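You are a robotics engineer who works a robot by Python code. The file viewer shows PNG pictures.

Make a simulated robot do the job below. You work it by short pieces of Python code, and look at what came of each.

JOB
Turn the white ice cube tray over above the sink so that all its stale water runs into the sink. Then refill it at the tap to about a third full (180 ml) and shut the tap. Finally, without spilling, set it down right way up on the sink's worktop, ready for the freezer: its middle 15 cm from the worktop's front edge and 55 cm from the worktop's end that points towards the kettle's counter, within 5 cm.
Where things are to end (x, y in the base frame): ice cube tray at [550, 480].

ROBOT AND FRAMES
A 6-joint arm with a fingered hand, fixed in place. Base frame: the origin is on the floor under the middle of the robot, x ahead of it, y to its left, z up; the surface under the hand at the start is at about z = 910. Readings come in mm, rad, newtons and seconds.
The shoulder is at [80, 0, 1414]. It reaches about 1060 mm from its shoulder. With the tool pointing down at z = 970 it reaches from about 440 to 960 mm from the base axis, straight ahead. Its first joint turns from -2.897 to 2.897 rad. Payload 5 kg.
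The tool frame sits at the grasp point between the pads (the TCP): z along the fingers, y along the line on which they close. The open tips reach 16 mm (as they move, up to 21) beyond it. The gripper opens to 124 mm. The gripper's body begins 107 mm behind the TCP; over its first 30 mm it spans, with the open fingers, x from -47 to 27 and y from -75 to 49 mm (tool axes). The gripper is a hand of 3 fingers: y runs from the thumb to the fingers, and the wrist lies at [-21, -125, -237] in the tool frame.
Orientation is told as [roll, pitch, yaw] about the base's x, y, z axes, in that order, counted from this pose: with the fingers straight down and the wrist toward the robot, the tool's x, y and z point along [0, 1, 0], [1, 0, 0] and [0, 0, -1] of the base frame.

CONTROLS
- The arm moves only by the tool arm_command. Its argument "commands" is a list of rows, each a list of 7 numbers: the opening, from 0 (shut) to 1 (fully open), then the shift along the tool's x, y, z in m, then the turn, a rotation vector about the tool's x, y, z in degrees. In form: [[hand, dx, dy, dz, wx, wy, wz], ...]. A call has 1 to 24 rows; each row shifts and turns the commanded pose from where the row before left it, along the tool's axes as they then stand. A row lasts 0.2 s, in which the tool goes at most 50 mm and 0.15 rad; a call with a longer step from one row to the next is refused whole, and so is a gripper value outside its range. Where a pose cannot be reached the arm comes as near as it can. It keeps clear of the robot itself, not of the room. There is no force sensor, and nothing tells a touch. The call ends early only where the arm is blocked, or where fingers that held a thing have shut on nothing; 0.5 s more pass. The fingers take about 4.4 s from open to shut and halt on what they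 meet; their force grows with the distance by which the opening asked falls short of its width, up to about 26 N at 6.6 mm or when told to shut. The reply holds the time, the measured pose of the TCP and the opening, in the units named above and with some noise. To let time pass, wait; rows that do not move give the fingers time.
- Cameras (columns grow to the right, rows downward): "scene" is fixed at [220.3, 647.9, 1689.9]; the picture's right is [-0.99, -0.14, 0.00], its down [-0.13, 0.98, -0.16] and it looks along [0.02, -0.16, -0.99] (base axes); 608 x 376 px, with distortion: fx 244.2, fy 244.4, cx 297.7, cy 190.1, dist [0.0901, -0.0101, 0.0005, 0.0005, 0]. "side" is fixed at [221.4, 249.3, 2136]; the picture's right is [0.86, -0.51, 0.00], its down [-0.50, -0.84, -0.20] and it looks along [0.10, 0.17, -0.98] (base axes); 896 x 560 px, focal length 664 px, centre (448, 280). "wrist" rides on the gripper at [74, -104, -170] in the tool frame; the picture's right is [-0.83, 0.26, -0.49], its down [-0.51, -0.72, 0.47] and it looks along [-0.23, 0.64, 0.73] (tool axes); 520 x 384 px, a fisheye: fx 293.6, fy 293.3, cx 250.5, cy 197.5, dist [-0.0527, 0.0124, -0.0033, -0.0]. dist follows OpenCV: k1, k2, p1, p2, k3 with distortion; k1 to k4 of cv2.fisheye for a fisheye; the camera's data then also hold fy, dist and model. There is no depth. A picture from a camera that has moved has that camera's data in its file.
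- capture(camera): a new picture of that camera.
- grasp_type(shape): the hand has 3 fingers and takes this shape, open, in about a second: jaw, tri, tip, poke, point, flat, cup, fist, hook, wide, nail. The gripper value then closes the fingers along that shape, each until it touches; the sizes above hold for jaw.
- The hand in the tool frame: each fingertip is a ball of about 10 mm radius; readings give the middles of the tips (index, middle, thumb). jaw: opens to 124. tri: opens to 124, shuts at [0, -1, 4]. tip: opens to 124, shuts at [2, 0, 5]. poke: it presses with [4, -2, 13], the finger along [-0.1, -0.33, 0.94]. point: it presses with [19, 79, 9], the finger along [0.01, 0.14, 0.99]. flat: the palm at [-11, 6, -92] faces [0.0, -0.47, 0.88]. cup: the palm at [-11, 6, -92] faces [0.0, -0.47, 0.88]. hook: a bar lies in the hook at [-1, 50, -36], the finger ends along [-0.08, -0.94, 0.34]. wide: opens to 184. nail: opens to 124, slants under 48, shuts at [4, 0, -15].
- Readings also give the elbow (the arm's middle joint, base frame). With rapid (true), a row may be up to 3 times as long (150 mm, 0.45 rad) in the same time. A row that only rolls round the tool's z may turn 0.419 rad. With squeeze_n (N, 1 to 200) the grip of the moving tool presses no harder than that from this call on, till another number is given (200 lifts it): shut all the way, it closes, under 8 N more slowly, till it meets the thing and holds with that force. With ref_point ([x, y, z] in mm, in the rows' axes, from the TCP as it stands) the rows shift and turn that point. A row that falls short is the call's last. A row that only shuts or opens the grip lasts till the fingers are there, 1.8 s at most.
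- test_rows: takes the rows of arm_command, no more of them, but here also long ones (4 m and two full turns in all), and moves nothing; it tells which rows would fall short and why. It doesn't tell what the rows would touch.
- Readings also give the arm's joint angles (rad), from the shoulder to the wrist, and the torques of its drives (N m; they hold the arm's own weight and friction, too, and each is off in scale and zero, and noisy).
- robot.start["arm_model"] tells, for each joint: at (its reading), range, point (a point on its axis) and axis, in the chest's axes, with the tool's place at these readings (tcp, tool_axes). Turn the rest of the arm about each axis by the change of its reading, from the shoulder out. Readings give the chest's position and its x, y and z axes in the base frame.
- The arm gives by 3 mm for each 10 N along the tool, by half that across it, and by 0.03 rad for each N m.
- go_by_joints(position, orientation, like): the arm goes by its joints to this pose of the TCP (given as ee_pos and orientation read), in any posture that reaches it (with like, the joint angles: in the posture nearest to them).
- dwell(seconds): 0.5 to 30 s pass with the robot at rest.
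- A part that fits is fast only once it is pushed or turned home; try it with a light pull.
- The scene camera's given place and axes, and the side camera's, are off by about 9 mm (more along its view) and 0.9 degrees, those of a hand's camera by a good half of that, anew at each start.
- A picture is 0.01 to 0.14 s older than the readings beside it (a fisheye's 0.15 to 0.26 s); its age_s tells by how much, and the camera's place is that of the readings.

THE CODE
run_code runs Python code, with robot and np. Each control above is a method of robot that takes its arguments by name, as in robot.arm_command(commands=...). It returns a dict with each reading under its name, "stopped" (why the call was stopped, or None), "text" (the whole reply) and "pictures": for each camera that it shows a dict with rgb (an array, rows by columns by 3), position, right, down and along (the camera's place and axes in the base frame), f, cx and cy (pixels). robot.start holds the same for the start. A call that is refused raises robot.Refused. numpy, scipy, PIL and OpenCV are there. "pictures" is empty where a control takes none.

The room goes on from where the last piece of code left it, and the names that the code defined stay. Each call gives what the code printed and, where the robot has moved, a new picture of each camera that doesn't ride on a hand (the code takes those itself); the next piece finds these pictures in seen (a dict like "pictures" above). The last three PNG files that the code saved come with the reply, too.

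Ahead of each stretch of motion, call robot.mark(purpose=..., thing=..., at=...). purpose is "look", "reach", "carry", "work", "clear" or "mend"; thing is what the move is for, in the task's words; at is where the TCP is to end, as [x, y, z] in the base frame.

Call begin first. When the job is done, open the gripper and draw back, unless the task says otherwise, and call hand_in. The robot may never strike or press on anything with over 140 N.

Request:
begin()

```text
The code runs in /workdir/runs/start0.
time: 0.0
ee_pos: [306.9, 678.1, 1136.9]
orientation: [0.0, 0.001, -0.002]
width: 123.7
shape: jaw
fingertips: [[8.8, 71.3, 4.3], [-16.4, 71.6, 4.9], [0.2, -72.1, 2.2]]
joint angles: [-1.415, 0.892, 0.0, 1.328, -0.71, -1.993, 1.04]
joint torques: [-0.74, 28.62, -0.67, 12.83, -1.15, 0.8, 0.11]
elbow: [133.4, 343.4, 1184.0]
chest position: [0.1, -0.6, 1414.1]
chest axes: [[1.0, 0.0, 0.0], [0.0, 1.0, -0.0001], [0.0, 0.0001, 1.0]]
at 0 s; pictures: scene, side
```

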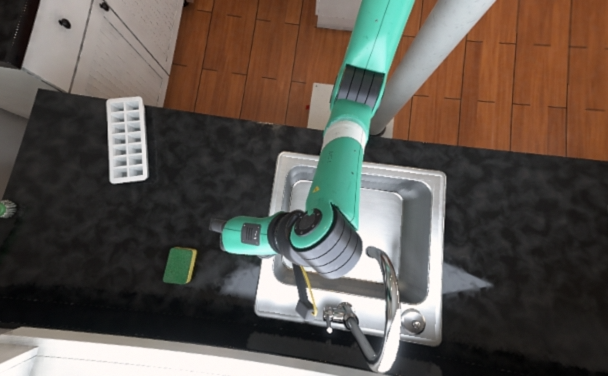

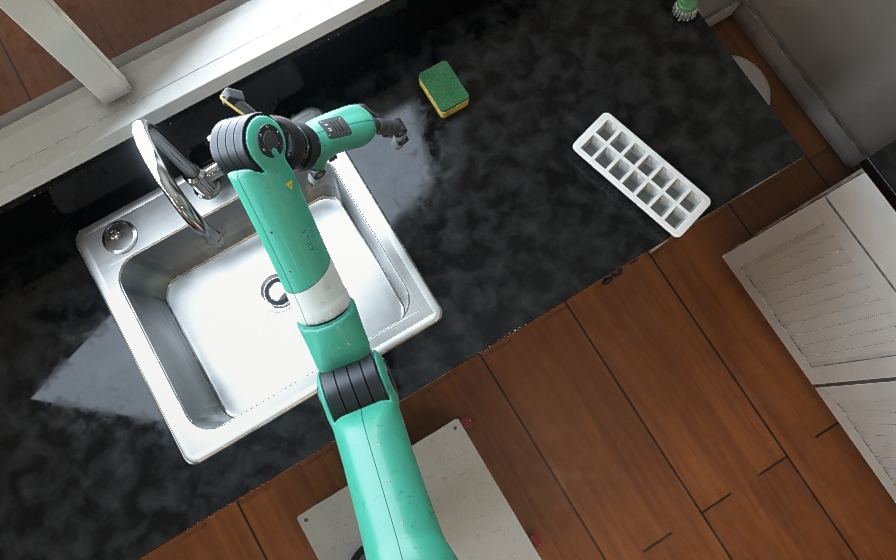

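```python
import numpy as np, cv2, json
from PIL import Image
s=robot.start
for k,v in s.items():
    if k!='pictures': print(k, v)
for k,p in s['pictures'].items():
    print(k,{a:b for a,b in p.items() if a!='rgb'})
w=robot.capture(camera='wrist')
print(w['text'])
p=w['pictures']['wrist']; print({a:b for a,b in p.items() if a!='rgb'})
def crop(p,box,sc,name):
    im=Image.fromarray(np.asarray(p['rgb'],dtype=np.uint8)).crop(box)
    im=im.resize((int(im.width*sc),int(im.height*sc)),Image.LANCZOS); im.save(name)
crop(p,(0,0,520,384),2,'w.png')
crop(s['pictures']['side'],(540,90,760,260),5,'a.png')
crop(s['pictures']['side'],(60,60,380,300),4,'b.png')
```

```text
stopped None
text time: 0.0
ee_pos: [306.9, 678.1, 1136.9]
orientation: [0.0, 0.001, -0.002]
width: 123.7
shape: jaw
fingertips: [[8.8, 71.3, 4.3], [-16.4, 71.6, 4.9], [0.2, -72.1, 2.2]]
joint angles: [-1.415, 0.892, 0.0, 1.328, -0.71, -1.993, 1.04]
joint torques: [-0.74, 28.62, -0.67, 12.83, -1.15, 0.8, 0.11]
elbow: [133.4, 343.4, 1184.0]
chest position: [0.1, -0.6, 1414.1]
chest axes: [[1.0, 0.0, 0.0], [0.0, 1.0, -0.0001], [0.0, 0.0001, 1.0]]
time 0.0
ee_pos [306.9, 678.1, 1136.9]
orientation [0.0, 0.001, -0.002]
width 123.7
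shape jaw
fingertips [[8.8, 71.3, 4.3], [-16.4, 71.6, 4.9], [0.2, -72.1, 2.2]]
joint angles [-1.415, 0.892, 0.0, 1.328, -0.71, -1.993, 1.04]
joint torques [-0.74, 28.62, -0.67, 12.83, -1.15, 0.8, 0.11]
elbow [133.4, 343.4, 1184.0]
chest position [0.1, -0.6, 1414.1]
chest axes [[1.0, 0.0, 0.0], [0.0, 1.0, -0.0001], [0.0, 0.0001, 1.0]]
arm_model {'at': [-1.41616, 0.89134, 0.0, 1.32907, -0.70983, -1.99247, 1.04004], 'range': [[-2.86234, 2.86234], [-1.15192, 2.16421], [0.0, 0.0], [0.03491, 2.56563], [-2.86234, 2.86234], [-2.00713, 0.95993], [-3.00197, 3.00197]], 'point': [[80.0, -0.1, 106.9], [80.0, -0.1, 0.2], [94.9, 95.6, -78.0], [133.6, 343.5, -229.7], [151.7, 459.8, -190.1], [182.4, 656.7, -38.7], [224.5, 656.7, -94.6]], 'axis': [[0.0, 0.0001, -1.0], [0.9881, -0.154, 0.0], [0.0, 0.0, 0.0], [0.9881, -0.154, 0.0], [0.1226, 0.7868, 0.6049], [0.6887, -0.5063, 0.5189], [0.6018, 0.0001, -0.7986]], 'slides': [False, False, False, False, False, False, False], 'tcp': [307.2, 678.1, -276.2], 'tool_axes': [[0.0, 1.0, 0.0001], [1.0, 0.0, 0.0], [0.0, 0.0001, -1.0]]}
scene {'position': array([ 220.3,  647.9, 1689.9]), 'right': array([-0.9908, -0.1353,  0.    ]), 'down': array([-0.1334,  0.9774, -0.1641]), 'along': array([ 0.0222, -0.1626, -0.9865]), 'f': 244.2, 'cx': 297.7, 'cy': 190.1, 'fy': 244.4, 'dist': array([ 0.0901, -0.0101,  0.0005,  0.0005,  0.    ]), 'model': 'radial', 'age_s': 0.106}
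wrist {'position': array([ 204.7,  753.5, 1307.5]), 'right': array([ 0.2621, -0.8301,  0.4922]), 'down': array([-0.7211, -0.5074, -0.4719]), 'along': array([ 0.6415, -0.2312, -0.7315]), 'f': 293.6, 'cx': 250.5, 'cy': 197.5, 'fy': 293.3, 'dist': array([-0.0527,  0.0124, -0.0033, -0.    ]), 'model': 'fisheye', 'age_s': 0.247}
side {'position': array([ 221.4,  249.3, 2136. ]), 'right': array([ 0.8585, -0.5129,  0.    ]), 'down': array([-0.5028, -0.8416, -0.197 ]), 'along': array([ 0.101 ,  0.1691, -0.9804]), 'f': 664.2, 'cx': 448.0, 'cy': 280.0, 'age_s': 0.073}
taken
{'position': array([ 204.7,  753.5, 1307.5]), 'right': array([ 0.2621, -0.8301,  0.4922]), 'down': array([-0.7211, -0.5074, -0.4719]), 'along': array([ 0.6415, -0.2312, -0.7315]), 'f': 293.6, 'cx': 250.5, 'cy': 197.5, 'fy': 293.3, 'dist': array([-0.0527,  0.0124, -0.0033, -0.    ]), 'model': 'fisheye', 'age_s': 0.247}
at 0 s; pictures: w.png, a.png, b.png
```

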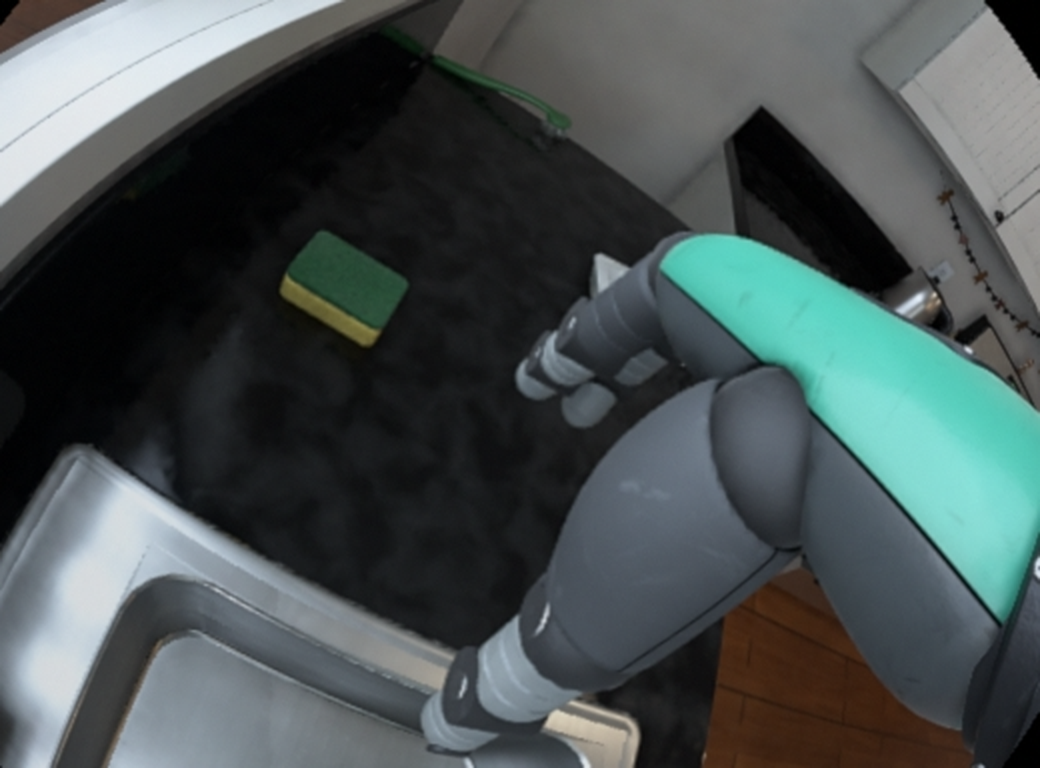

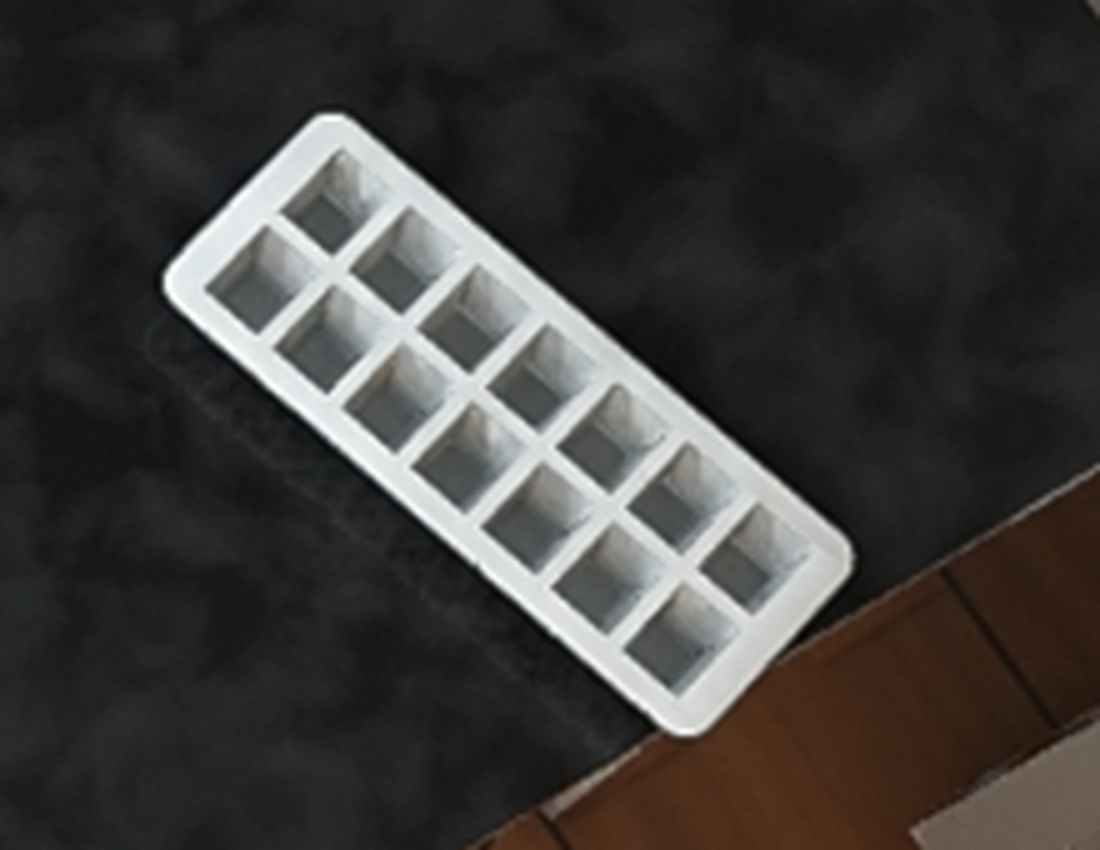

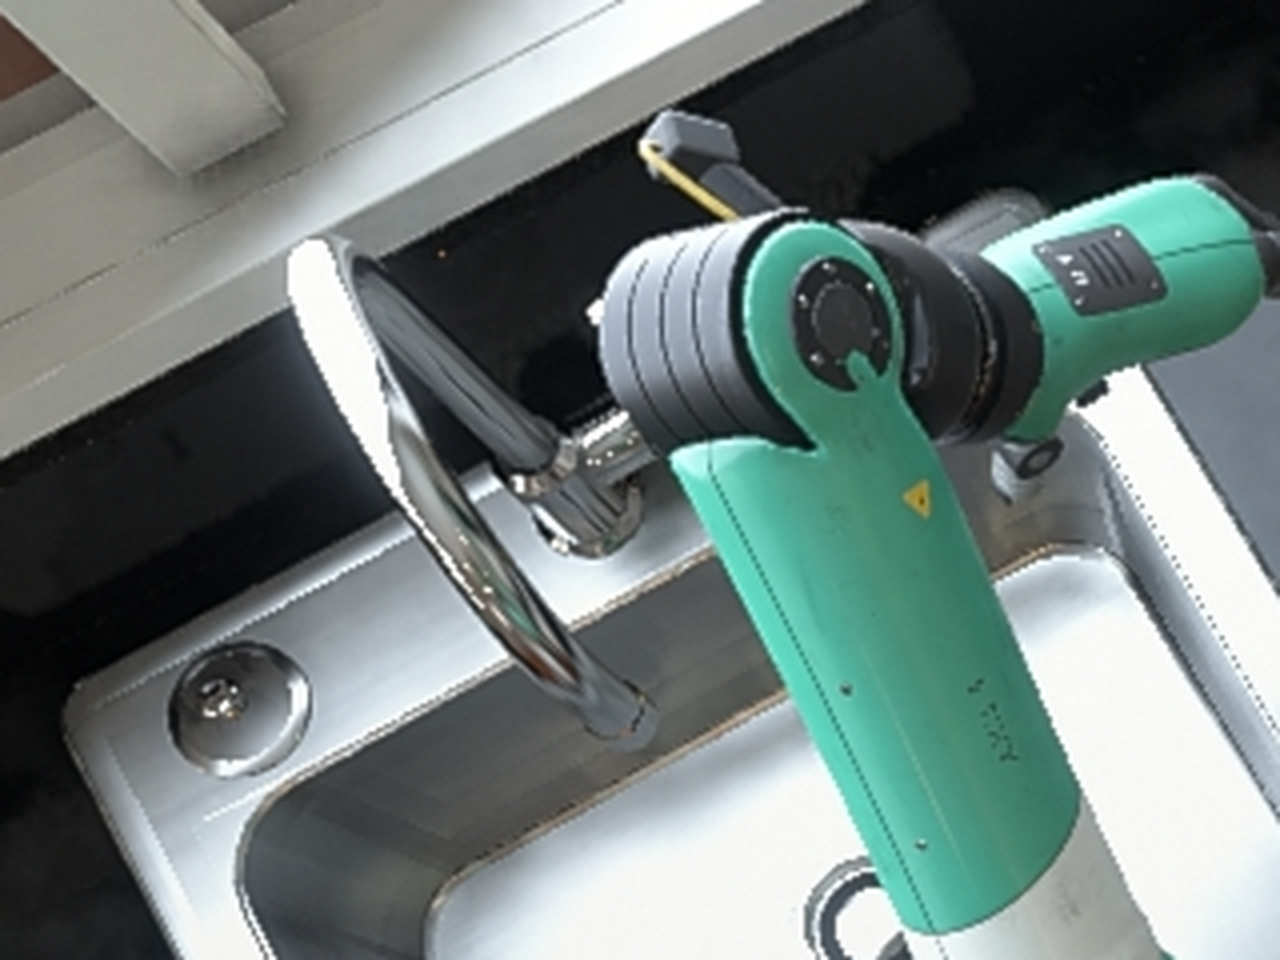

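```python
P0=s['pictures']
def ray(p,u,v):
    fx=p['f']; fy=p.get('fy',fx)
    K=np.array([[fx,0,p['cx']],[0,fy,p['cy']],[0,0,1.]])
    pt=np.array([[[u,v]]],float)
    if p.get('model')=='fisheye':
        x,y=cv2.fisheye.undistortPoints(pt,K,np.array(p['dist'],float))[0,0]
    elif p.get('model')=='radial':
        x,y=cv2.undistortPointsIter(pt,K,np.array(p['dist'],float),None,None,(3,100,1e-9))[0,0]
    else: x,y=(u-p['cx'])/fx,(v-p['cy'])/fy
    d=x*np.array(p['right'])+y*np.array(p['down'])+np.array(p['along'])
    return np.array(p['position'],float),d/np.linalg.norm(d)
def onz(p,u,v,z):
    o,d=ray(p,u,v); return o+d*(z-o[2])/d[2]
def proj(p,X):
    X=np.atleast_2d(X)-np.array(p['position'])
    C=np.stack([X@np.array(p['right']),X@np.array(p['down']),X@np.array(p['along'])],1)
    fx=p['f']; fy=p.get('fy',fx)
    K=np.array([[fx,0,p['cx']],[0,fy,p['cy']],[0,0,1.]])
    if p.get('model')=='fisheye':
        r=np.hypot(C[:,0],C[:,1]); th=np.arctan2(r,C[:,2]); k=p['dist']
        td=th*(1+k[0]*th**2+k[1]*th**4+k[2]*th**6+k[3]*th**8)
        return np.stack([p['cx']+fx*td*C[:,0]/r,p['cy']+fy*td*C[:,1]/r],1)
    d=np.array(p['dist'],float) if p.get('model')=='radial' else np.zeros(5)
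    return cv2.projectPoints(C.reshape(-1,1,3),np.zeros(3),np.zeros(3),K,d)[0][:,0]
def tri(*obs):
    A=np.zeros((3,3));b=np.zeros(3);R=[]
    for p,u,v in obs:
        o,d=ray(p,u,v);M=np.eye(3)-np.outer(d,d);A+=M;b+=M@o;R.append((o,M))
    X=np.linalg.solve(A,b)
    return X.round(1),[round(float(np.linalg.norm(M@(X-o))),1) for o,M in R]
def avgcap(cam,n=6):
    ps=[robot.capture(camera=cam)['pictures'][cam] for i in range(n)]
    p=dict(ps[-1]); p['rgb']=np.mean([np.asarray(q['rgb'],float) for q in ps],0).round().astype(np.uint8)
    return p
SC0=avgcap('scene'); SD0=avgcap('side')
crop(SC0,(290,230,450,376),7,'a.png')
crop(SC0,(80,80,180,200),8,'b.png')
crop(SC0,(0,0,608,376),2.2,'c.png')
```

```text
at 0 s; pictures: a.png, b.png, c.png
```

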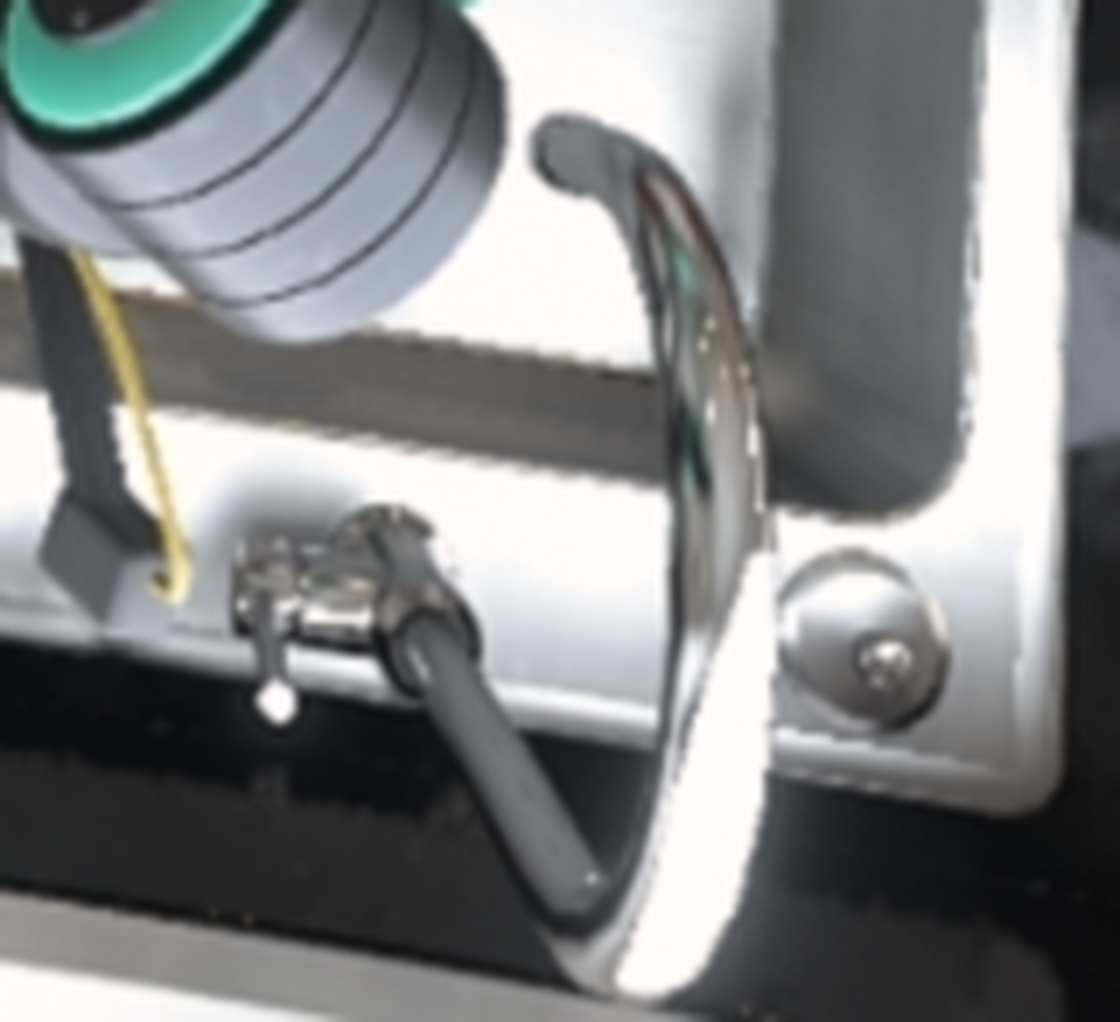

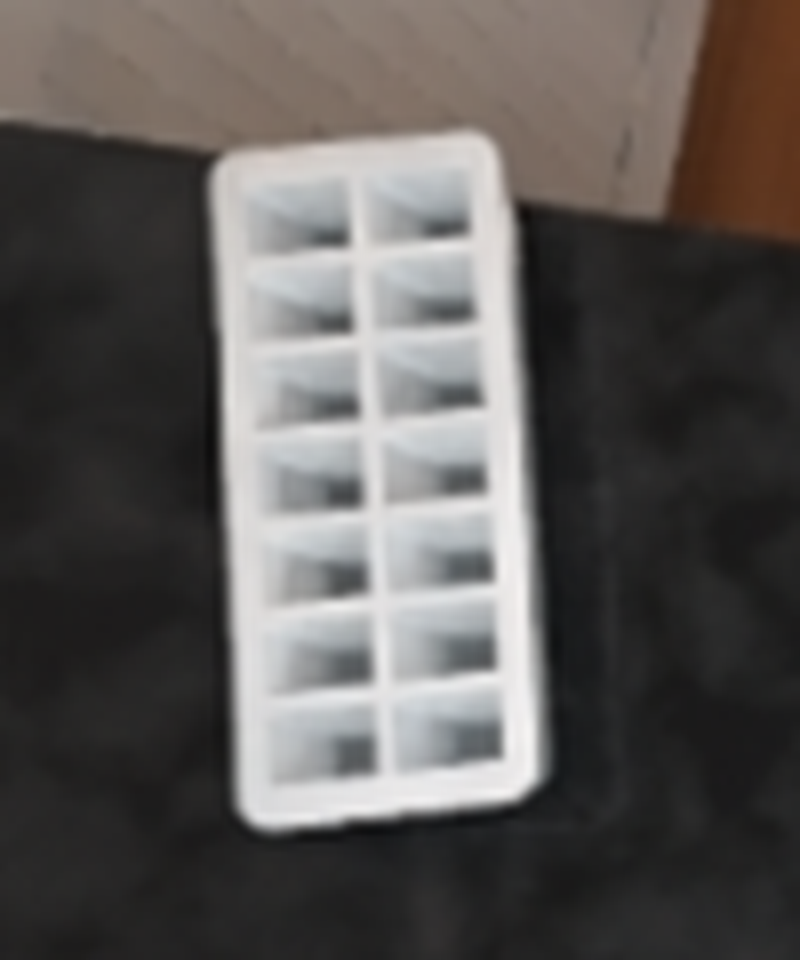

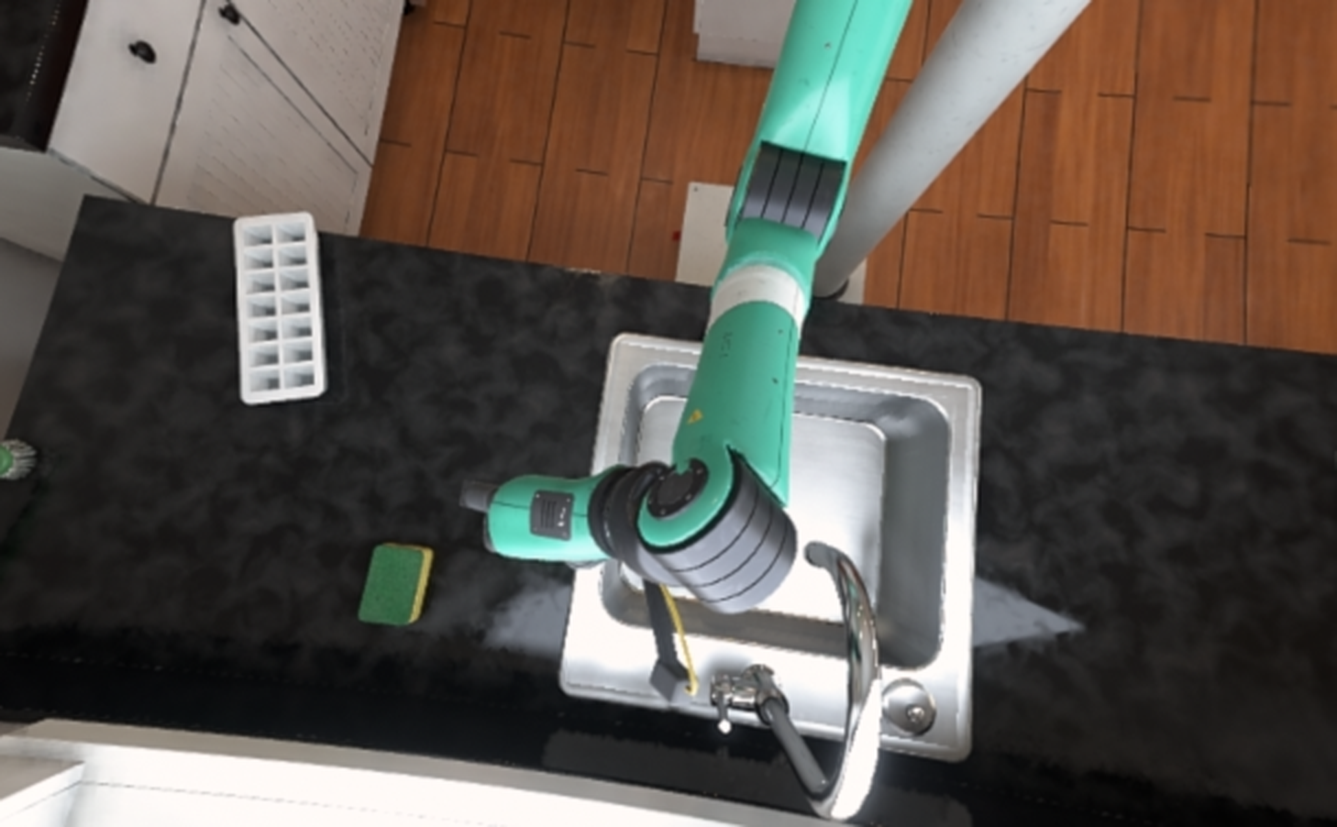

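```python
def sd(X,Y,box=(540,90),sc=5): return (SD0,box[0]+X/sc,box[1]+Y/sc)
def sn(X,Y,box=(80,80),sc=8): return (SC0,box[0]+X/sc,box[1]+Y/sc)
print('cell corners')
for a,b in [((343,148),(268,789)),((205,288),(506,757)),((812,548),(243,184)),((678,697),(471,166))]:
    print(tri(sd(*a),sn(*b)), onz(*sd(*a),950).round(), onz(*sn(*b),950).round())
print('sink corners')
for a,b in [((444,316),(614,330)),((190,467),(983,376)),((74,233),(970,766))]:
    print(tri((SD0,*a),sn(*b,(0,0),2.2)), onz(SD0,*a,912).round(), onz(*sn(*b,(0,0),2.2),912).round())
print('counter corner',tri((SD0,806,157),sn(85,195,(0,0),2.2)),onz(SD0,806,157,910).round(),onz(*sn(85,195,(0,0),2.2),910).round())
print('spout',tri(sd(630,725,(60,60),4),sn(565,152,(290,230),7)))
print('plug knob',tri(sd(220,698,(60,60),4),sn(885,665,(290,230),7)))
print('base',tri(sd(588,508,(60,60),4),sn(385,555,(290,230),7)))
print('collar',tri(sd(530,455,(60,60),4),sn(432,640,(290,230),7)))
print('lever top',tri(sd(602,312,(60,60),4),sn(277,702,(290,230),7)))
print('sponge',tri((SD0,444,86),sn(391,585,(0,0),2.2)))
print('front edge',[onz(SD0,*a,910).round() for a in [(150,553),(480,353),(650,251)]],[onz(*sn(*a,(0,0),2.2),910).round() for a in [(360,237),(700,284),(1330,353)]])
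```

```text
cell corners
(array([766. , 564.6, 965.1]), [5.3, 5.3]) [768. 565. 950.] [783. 566. 950.]
(array([688.7, 542.6, 966.6]), [3.9, 3.9]) [692. 544. 950.] [704. 542. 950.]
(array([822.2, 342.4, 973.8]), [4.8, 4.8]) [830. 342. 950.] [848. 334. 950.]
(array([748.6, 320.5, 970.2]), [3.9, 3.9]) [754. 320. 950.] [768. 312. 950.]
sink corners
(array([309. , 402.9, 938.3]), [4.8, 4.8]) [306. 406. 912.] [317. 395. 912.]
(array([-212. ,  401.4,  932.2]), [1.2, 1.2]) [-221.  405.  912.] [-222.  394.  912.]
(array([-220.5,  908.7,  903.4]), [0.6, 0.6]) [-218.  905.  912.] [-215.  905.  912.]
counter corner (array([1063.5,  315. ,  935.4]), [6.6, 6.6]) [1075.  312.  910.] [1100.  306.  910.]
spout (array([  44.3,  671.8, 1100.6]), [2.1, 2.1])
plug knob (array([-150. ,  859.6,  913.8]), [1.7, 1.7])
base (array([ 48.6, 850.7, 919.6]), [6.3, 6.3])
collar (array([ 41.7, 863.9, 968.7]), [3.6, 3.6])
lever top (array([ 110.2,  868. , 1043.3]), [3.6, 3.6])
sponge (array([533.2, 782.2, 967.6]), [5.2, 5.2])
front edge [array([-346.,  311.,  910.]), array([328., 313., 910.]), array([706., 312., 910.])] [array([716., 305., 910.]), array([198., 304., 910.]), array([-659.,  306.,  910.])]
at 0 s; pictures: none, as the robot has not moved
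```

```python
from scipy.spatial.transform import Rotation as Rot
from PIL import ImageDraw
R0=np.array([[0,1,0],[1,0,0],[0,0,-1.]]).T
def Rof(o): return Rot.from_euler('xyz',o).as_matrix()@R0
def oof(R): return Rot.from_matrix(R@R0.T).as_euler('xyz')
am=s['arm_model']; CH=np.array([0,0,1414.])
q0=np.array(am['at']); JP=np.array(am['point'])+CH; JA=np.array(am['axis']); RNG=np.array(am['range'])
T0=np.array(am['tcp'])+CH; TR0=np.array(am['tool_axes']).T
IDX=[0,1,3,4,5,6]
def rotm(a,t):
    a=np.asarray(a,float);a=a/np.linalg.norm(a);K=np.array([[0,-a[2],a[1]],[a[2],0,-a[0]],[-a[1],a[0],0]])
    return np.eye(3)+np.sin(t)*K+(1-np.cos(t))*K@K
def fk(q,full=False):
    R=np.eye(3);t=np.zeros(3);pts={};axs={}
    for i in IDX:
        pts[i]=R@JP[i]+t; axs[i]=R@JA[i]
        Ri=rotm(JA[i],q[i]-q0[i]); ti=JP[i]-Ri@JP[i]
        t=R@ti+t;R=R@Ri
    if full: return R@T0+t,R@TR0,pts,axs
    return R@T0+t,R@TR0
def overlay(p,box,sc,name,pts=(),lines=()):
    im=Image.fromarray(np.asarray(p['rgb'],dtype=np.uint8)).crop(box)
    im=im.resize((int(im.width*sc),int(im.height*sc)),Image.LANCZOS); d=ImageDraw.Draw(im)
    f=lambda X:(proj(p,np.array(X,float))-np.array(box[:2]))*sc
    for X in pts:
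        u,v=f(X)[0]; d.ellipse([u-4,v-4,u+4,v+4],outline=(255,0,0),width=2)
    for L in lines:
        L=np.array(L,float)
        Q=np.vstack([np.linspace(L[i],L[i+1],10) for i in range(len(L)-1)])
        d.line([tuple(x) for x in f(Q)],fill=(255,0,0),width=1)
    im.save(name)
R=Rof(s['orientation']);t=np.array(s['ee_pos'])
pts=[t+R@np.array(f) for f in s['fingertips']]+[t+R@np.array([74,-104,-170]),JP[5],JP[5]+JA[5]*45,JP[3],JP[6]]
overlay(SD0,(190,70,430,270),5,'a.png',pts)
overlay(SC0,(200,180,380,330),6,'b.png',pts)
crop(SD0,(280,330,560,560),4,'c.png')
print([onz(SD0,*a,10).round() for a in [(298,517),(458,418),(306,519),(455,428)]],onz(*sn(690,183,(0,0),2.2),10),onz(*sn(696,189,(0,0),2.2),10))
```

```text
[array([-330.,  218.,   10.]), array([241., 221.,  10.]), array([-311.,  201.,   10.]), array([217., 200.,  10.])] [ 249.84207554 -438.11711169   10.        ] [ 227.14309603 -419.58359155   10.        ]
at 0 s; pictures: a.png, b.png, c.png
```

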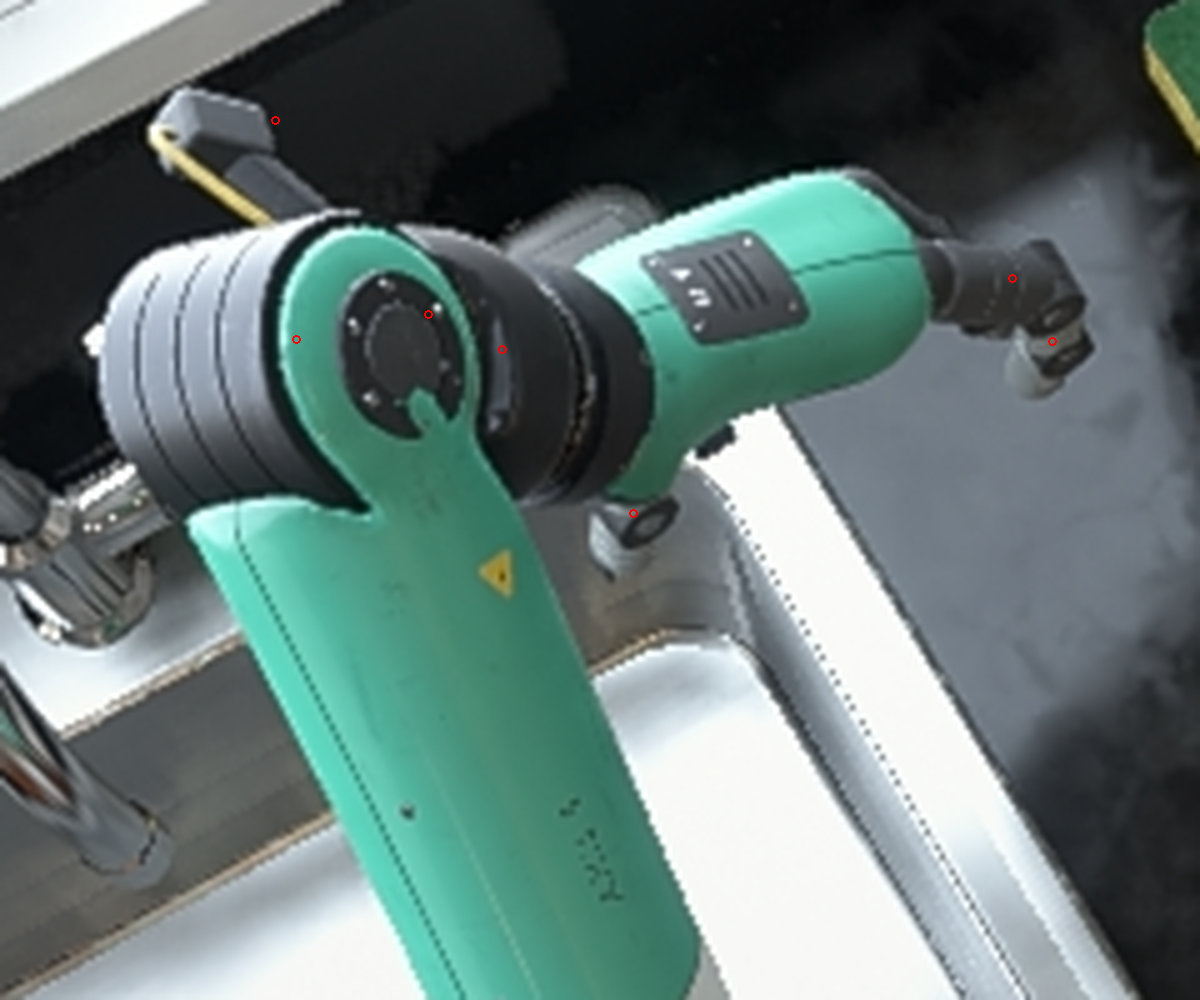

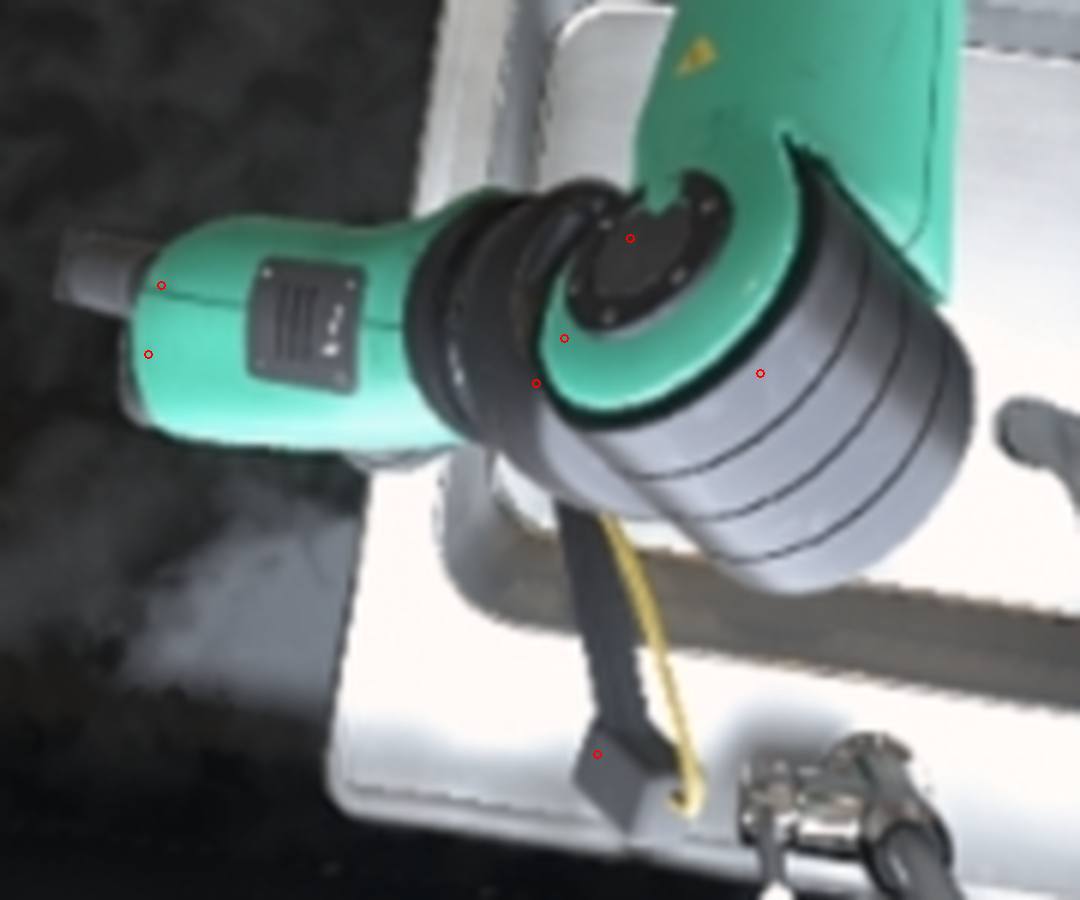

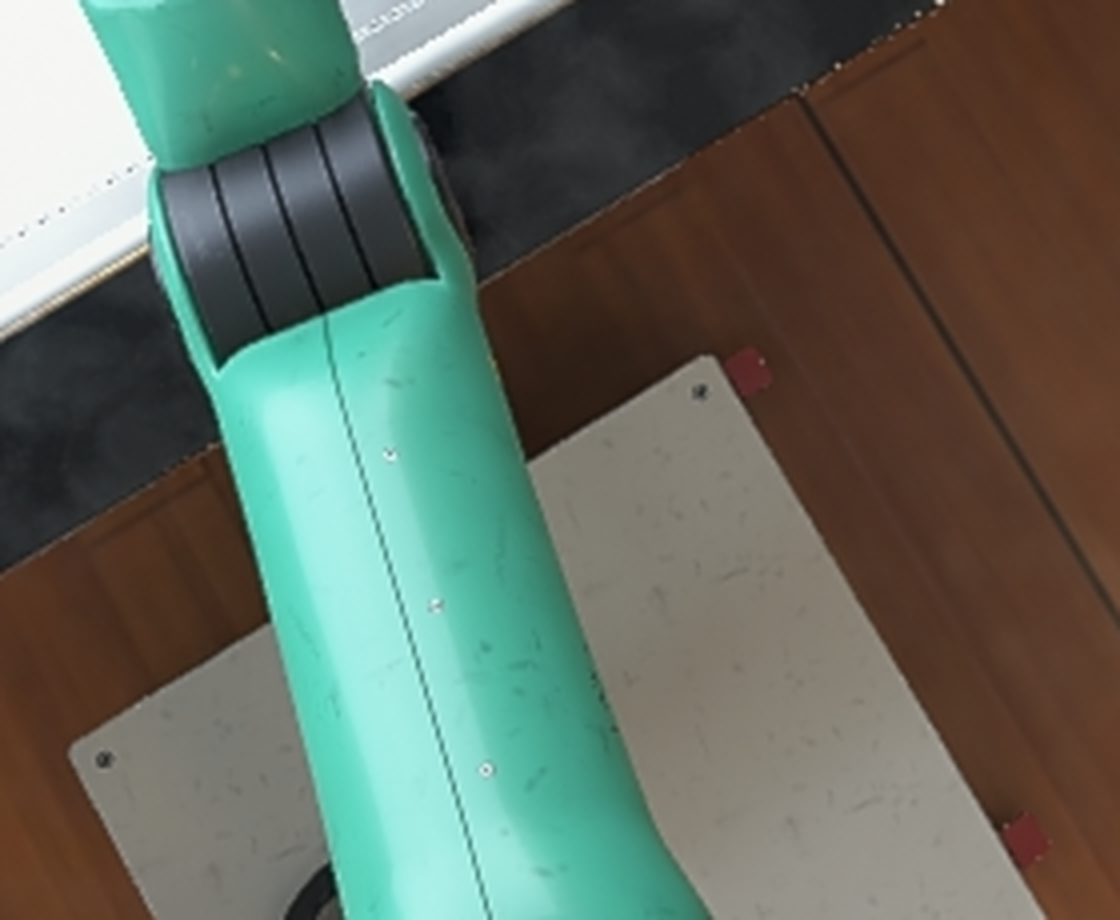

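```python
print(w.keys())
W0=avgcap('wrist')
crop(SD0,(60,150,460,480),3,'a.png')
crop(SC0,(245,140,455,360),5,'b.png')
im=np.asarray(W0['rgb'],float); im=(255*(im/255)**0.7).astype(np.uint8)
crop({'rgb':im},(0,0,520,384),2.5,'c.png')
```

```text
dict_keys(['stopped', 'text', 'taken', 'pictures'])
at 0 s; pictures: a.png, b.png, c.png
```

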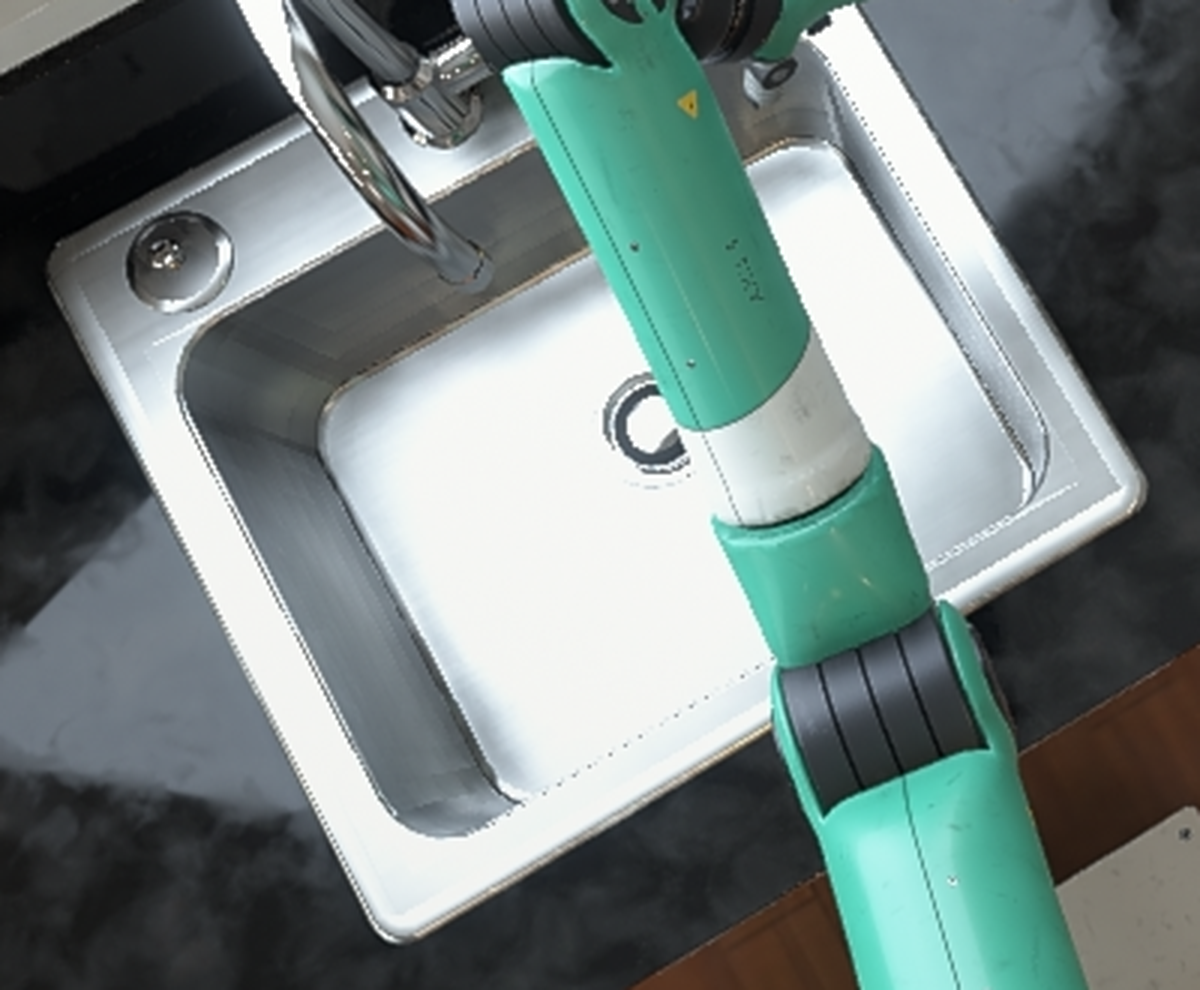

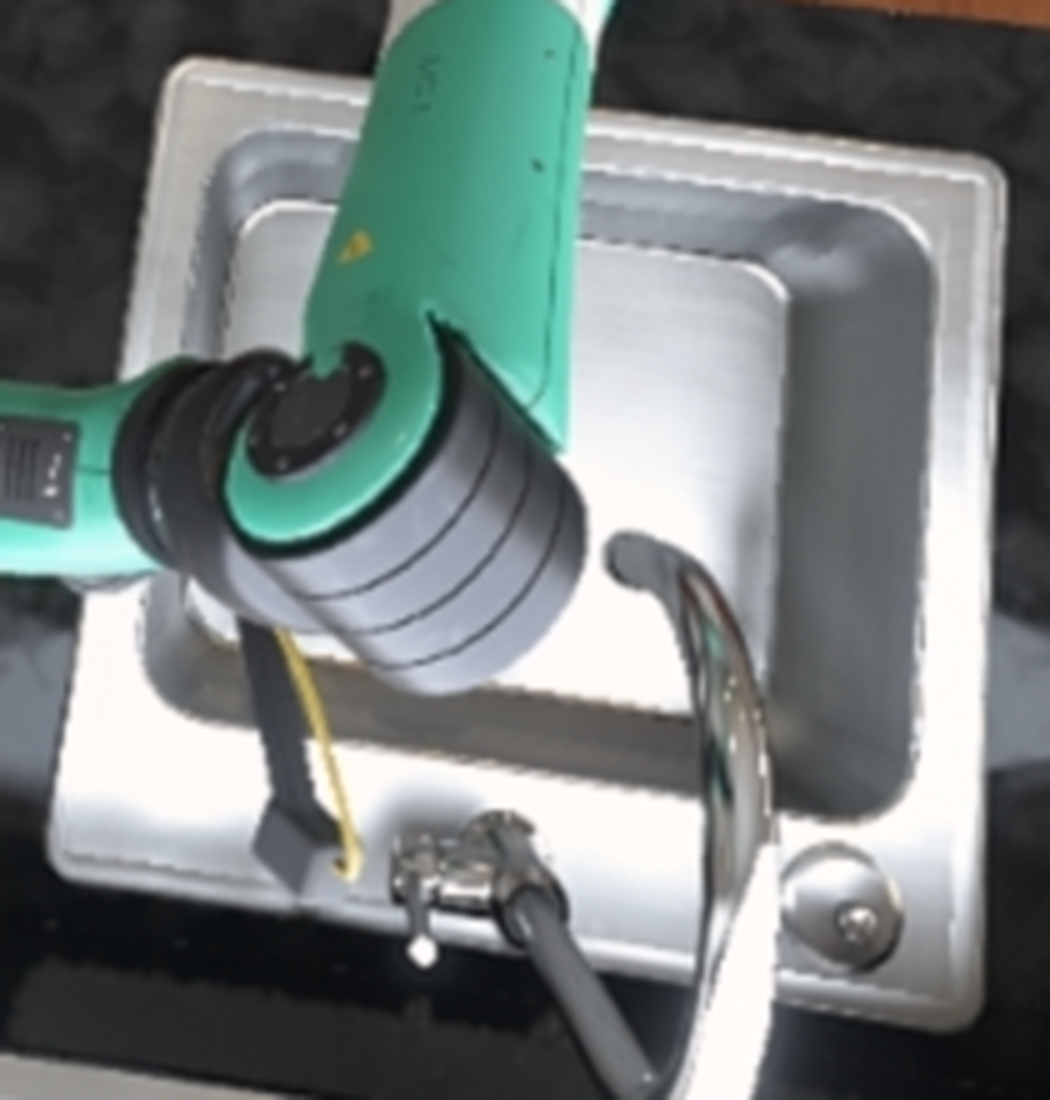

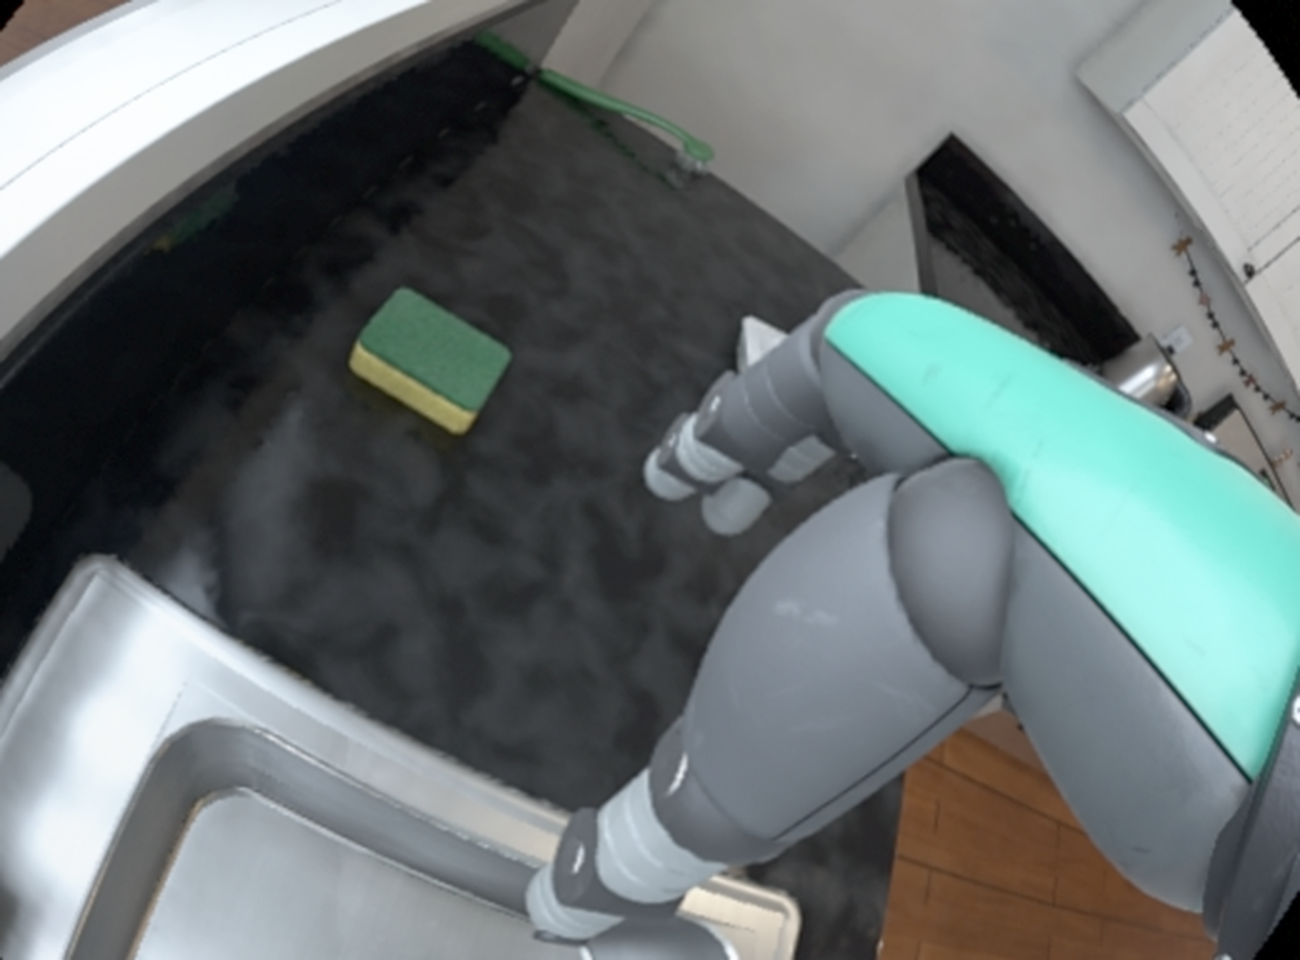

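```python
from scipy.optimize import least_squares
SC0['cam']='scene';SD0['cam']='side';W0['cam']='wrist'
PAR=dict(zc=910,yf=325,xe=1090,rx0=-215,rx1=310,ry0=415,ry1=920,bx0=-170,bx1=270,by0=460,by1=810,fx0=-160,fx1=260,fy0=470,fy1=800,zf=740,yaw=0.0,
 tx=760,ty=458,tz=955,ta=14.6,tl=115,tw=39,sx=535,sy=795,sz=940,px=-150,py=870,pz=930,ox=45,oy=685,oz=1100)
for c in ['scene','side','wrist']:
    for k in range(6): PAR[c+str(k)]=0.
def cor(p,P=None):
    P=P or PAR; c=p['cam']; q=dict(p)
    M=np.stack([p['right'],p['down'],p['along']],1)
    q['position']=np.array(p['position'])+M@np.array([P[c+str(k)] for k in (3,4,5)])
    M=M@Rot.from_rotvec(np.radians([P[c+str(k)] for k in range(3)])).as_matrix()
    q['right'],q['down'],q['along']=M.T
    return q
OBS=[]
def camdir(p,u,v):
    o,d=ray(p,u,v); return np.stack([p['right'],p['down'],p['along']])@d
def addp(pv,fn,sig=0.7): OBS.append(('p',pv[0],camdir(*pv),fn,sig))
def addl(pv,fn,sig=0.7): OBS.append(('l',pv[0],camdir(*pv),fn,sig))
def Yaw(P): return rotm([0,0,1],np.radians(P['yaw']))
def LX(y,z,dz=0): return lambda P:(Yaw(P)@np.array([0,P[y],P[z]+dz]),Yaw(P)[:,0])
def LY(x,z,dz=0): return lambda P:(Yaw(P)@np.array([P[x],0,P[z]+dz]),Yaw(P)[:,1])
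def TP(a,b,dz=0,k='t'): return lambda P: np.array([P[k+'x'],P[k+'y'],P[k+'z']+dz])+rotm([0,0,1],np.radians(P[k+'a']))@np.array([a*P['tw'],b*P['tl'],0])
def PT(k): return lambda P: np.array([P[k+'x'],P[k+'y'],P[k+'z']])
def px(p,box,sc):
    h=0 if p['cam']=='side' else 0.0
    return lambda X,Y:(p,box[0]+X/sc-h,box[1]+Y/sc-h)
A=px(SD0,(60,150),3);B=px(SC0,(245,140),5);C=px(W0,(0,0),2.5);D=px(SC0,(0,0),2.2);E=px(SD0,(0,0),1)
for pv in [E(150,553),E(480,353),E(650,251),A(640,986),A(1195,646),D(360,237),D(700,284),D(1330,353),B(830,3),B(1045,27),C(905,780),C(882,940)]: addl(pv,LX('yf','zc'),1)
for pv in [E(806,157),D(85,195),D(10,430),C(830,256),C(740,192)]: addl(pv,LY('xe','zc'),1)
for pv in [A(110,412),A(320,840),B(1001,350),B(988,850)]: addl(pv,LY('rx0','zc',2),1)
for pv in [A(900,65),A(1100,395),B(142,210),B(66,720),C(230,634),C(520,790)]: addl(pv,LY('rx1','zc',2),1)
for pv in [A(500,890),A(1080,546),B(300,72),B(880,142)]: addl(pv,LX('ry0','zc',2),1)
for pv in [A(150,190),A(280,121),B(200,902),B(620,974),B(880,1017),C(30,635)]: addl(pv,LX('ry1','zc',2),1)
for pv in [A(220,493),A(345,745),B(933,350),B(920,700)]: addl(pv,LY('bx0','zc'),1)
for pv in [A(870,135),A(1000,350),B(196,260),C(340,777),C(500,862)]: addl(pv,LY('bx1','zc'),1.5)
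for pv in [B(620,170),B(820,196),A(560,780),A(740,678)]: addl(pv,LX('by0','zc'),1)
for pv in [A(260,295),A(370,236),A(500,165),B(400,748),B(680,791),C(110,850),C(75,925)]: addl(pv,LX('by1','zc'),1)
for pv in [A(350,520),A(450,715),B(785,350),B(773,600)]: addl(pv,LY('fx0','zf'),1)
for pv in [A(880,220),A(990,405),B(222,300),C(330,837),C(480,915)]: addl(pv,LY('fx1','zf'),1)
for pv in [B(600,243),B(720,257)]: addl(pv,LX('fy0','zf'),1)
for pv in [A(400,352),A(570,260),B(520,689),B(680,713),C(165,880),C(140,940)]: addl(pv,LX('fy1','zf'),1)
for (a,b),(i,j) in zip([((343,148),(268,789)),((205,288),(506,757)),((812,548),(243,184)),((678,697),(471,166))],[(1,1),(-1,1),(1,-1),(-1,-1)]):
    addp(sd(*a),TP(i,j));addp(sn(*b),TP(i,j))
for pv in [E(444,86),D(391,585),C(435,349)]: addp(pv,PT('s'),1)
for pv in [sd(220,698,(60,60),4),sn(885,665,(290,230),7)]: addp(pv,PT('p'),1)
for pv in [sd(630,725,(60,60),4),sn(565,152,(290,230),7)]: addp(pv,PT('o'),1)
tips=[np.array(s['ee_pos'])+Rof(s['orientation'])@np.array(f) for f in s['fingertips']]
K=lambda X:(lambda P:X)
addp(sd(1033,368,(190,70),5),K(tips[1]),1.5); addp(sd(617,545,(190,70),5),K(tips[2]),1.5)
addp(C(672,472),K(tips[0]),2);addp(C(731,506),K(tips[1]),2);addp(C(565,902),K(tips[2]),2)
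PRI={'zc':(910,3),'yaw':(0,0.5),'yf':(330,6),'xe':(1100,6)}
for c,f in [('scene',1),('side',1),('wrist',.6)]:
    for k in range(3): PRI[c+str(k)]=(0,0.55*f)
    for k in (3,4): PRI[c+str(k)]=(0,5.5*f)
    PRI[c+'5']=(0,9*f)
def resid(x,keys,detail=False):
    P=dict(zip(keys,x));r=[];cache={};det=[]
    for kind,p,dc,fn,sig in OBS:
        if id(p) not in cache:
            q=cor(p,P);cache[id(p)]=(q['position'],np.stack([q['right'],q['down'],q['along']],1))
        o,M=cache[id(p)];d=M@dc
        if kind=='p':
            v=fn(P)-o;v/=np.linalg.norm(v);e=list((v-d)*p['f'])
        else:
            a,t=fn(P);n=np.cross(a-o,t);n/=np.linalg.norm(n);e=[n@d*p['f']]
        r+=[k/sig for k in e];det.append((p['cam'],kind,round(float(np.linalg.norm(e)),1)))
    for k,(m,sg) in PRI.items(): r.append((P[k]-m)/sg)
    return det if detail else np.array(r)
def solve(show=None):
    keys=list(PAR);so=least_squares(resid,[PAR[k] for k in keys],args=(keys,),loss='soft_l1',f_scale=2)
    PAR.update(zip(keys,so.x)); sg=np.sqrt(np.diag(np.linalg.pinv(so.jac.T@so.jac)))
    print(', '.join(f'{k}={PAR[k]:.1f}±{e:.1f}' for k,e in zip(keys,sg) if show is None or k in show))
    print('big',[(i,d) for i,d in enumerate(resid(so.x,keys,True)) if d[2]>1.3],so.cost)
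solve()
```

```text
zc=909.3±2.4, yf=316.7±2.7, xe=1094.6±5.0, rx0=-221.4±5.0, rx1=319.1±3.2, ry0=407.6±2.6, ry1=912.7±2.9, bx0=-184.3±4.8, bx1=278.8±3.3, by0=445.8±2.5, by1=815.8±2.3, fx0=-165.0±5.4, fx1=261.0±3.5, fy0=462.1±4.3, fy1=797.1±3.0, zf=750.6±8.7, yaw=-0.1±0.2, tx=775.7±4.3, ty=447.1±3.2, tz=946.7±6.6, ta=15.3±0.4, tl=118.0±1.1, tw=40.5±0.8, sx=548.8±3.6, sy=799.6±2.3, sz=938.5±5.0, px=-141.3±6.5, py=863.6±7.8, pz=925.9±16.1, ox=48.5±3.0, oy=678.4±3.6, oz=1103.2±9.5, scene0=-0.5±0.3, scene1=0.0±0.2, scene2=0.0±0.3, scene3=-1.4±3.6, scene4=2.9±4.3, scene5=0.7±3.7, side0=0.4±0.2, side1=0.3±0.2, side2=0.1±0.2, side3=-0.2±4.3, side4=-0.2±4.6, side5=-7.7±6.1, wrist0=-0.1±0.2, wrist1=-0.3±0.3, wrist2=-0.1±0.2, wrist3=0.7±1.3, wrist4=-0.9±1.3, wrist5=9.7±2.1
big [(15, ('wrist', 'l', 1.6)), (45, ('wrist', 'l', 2.4)), (63, ('scene', 'l', 1.5)), (65, ('wrist', 'l', 3.6)), (90, ('side', 'p', 1.5))] 22.53924504642307
at 0 s; pictures: none, as the robot has not moved
```

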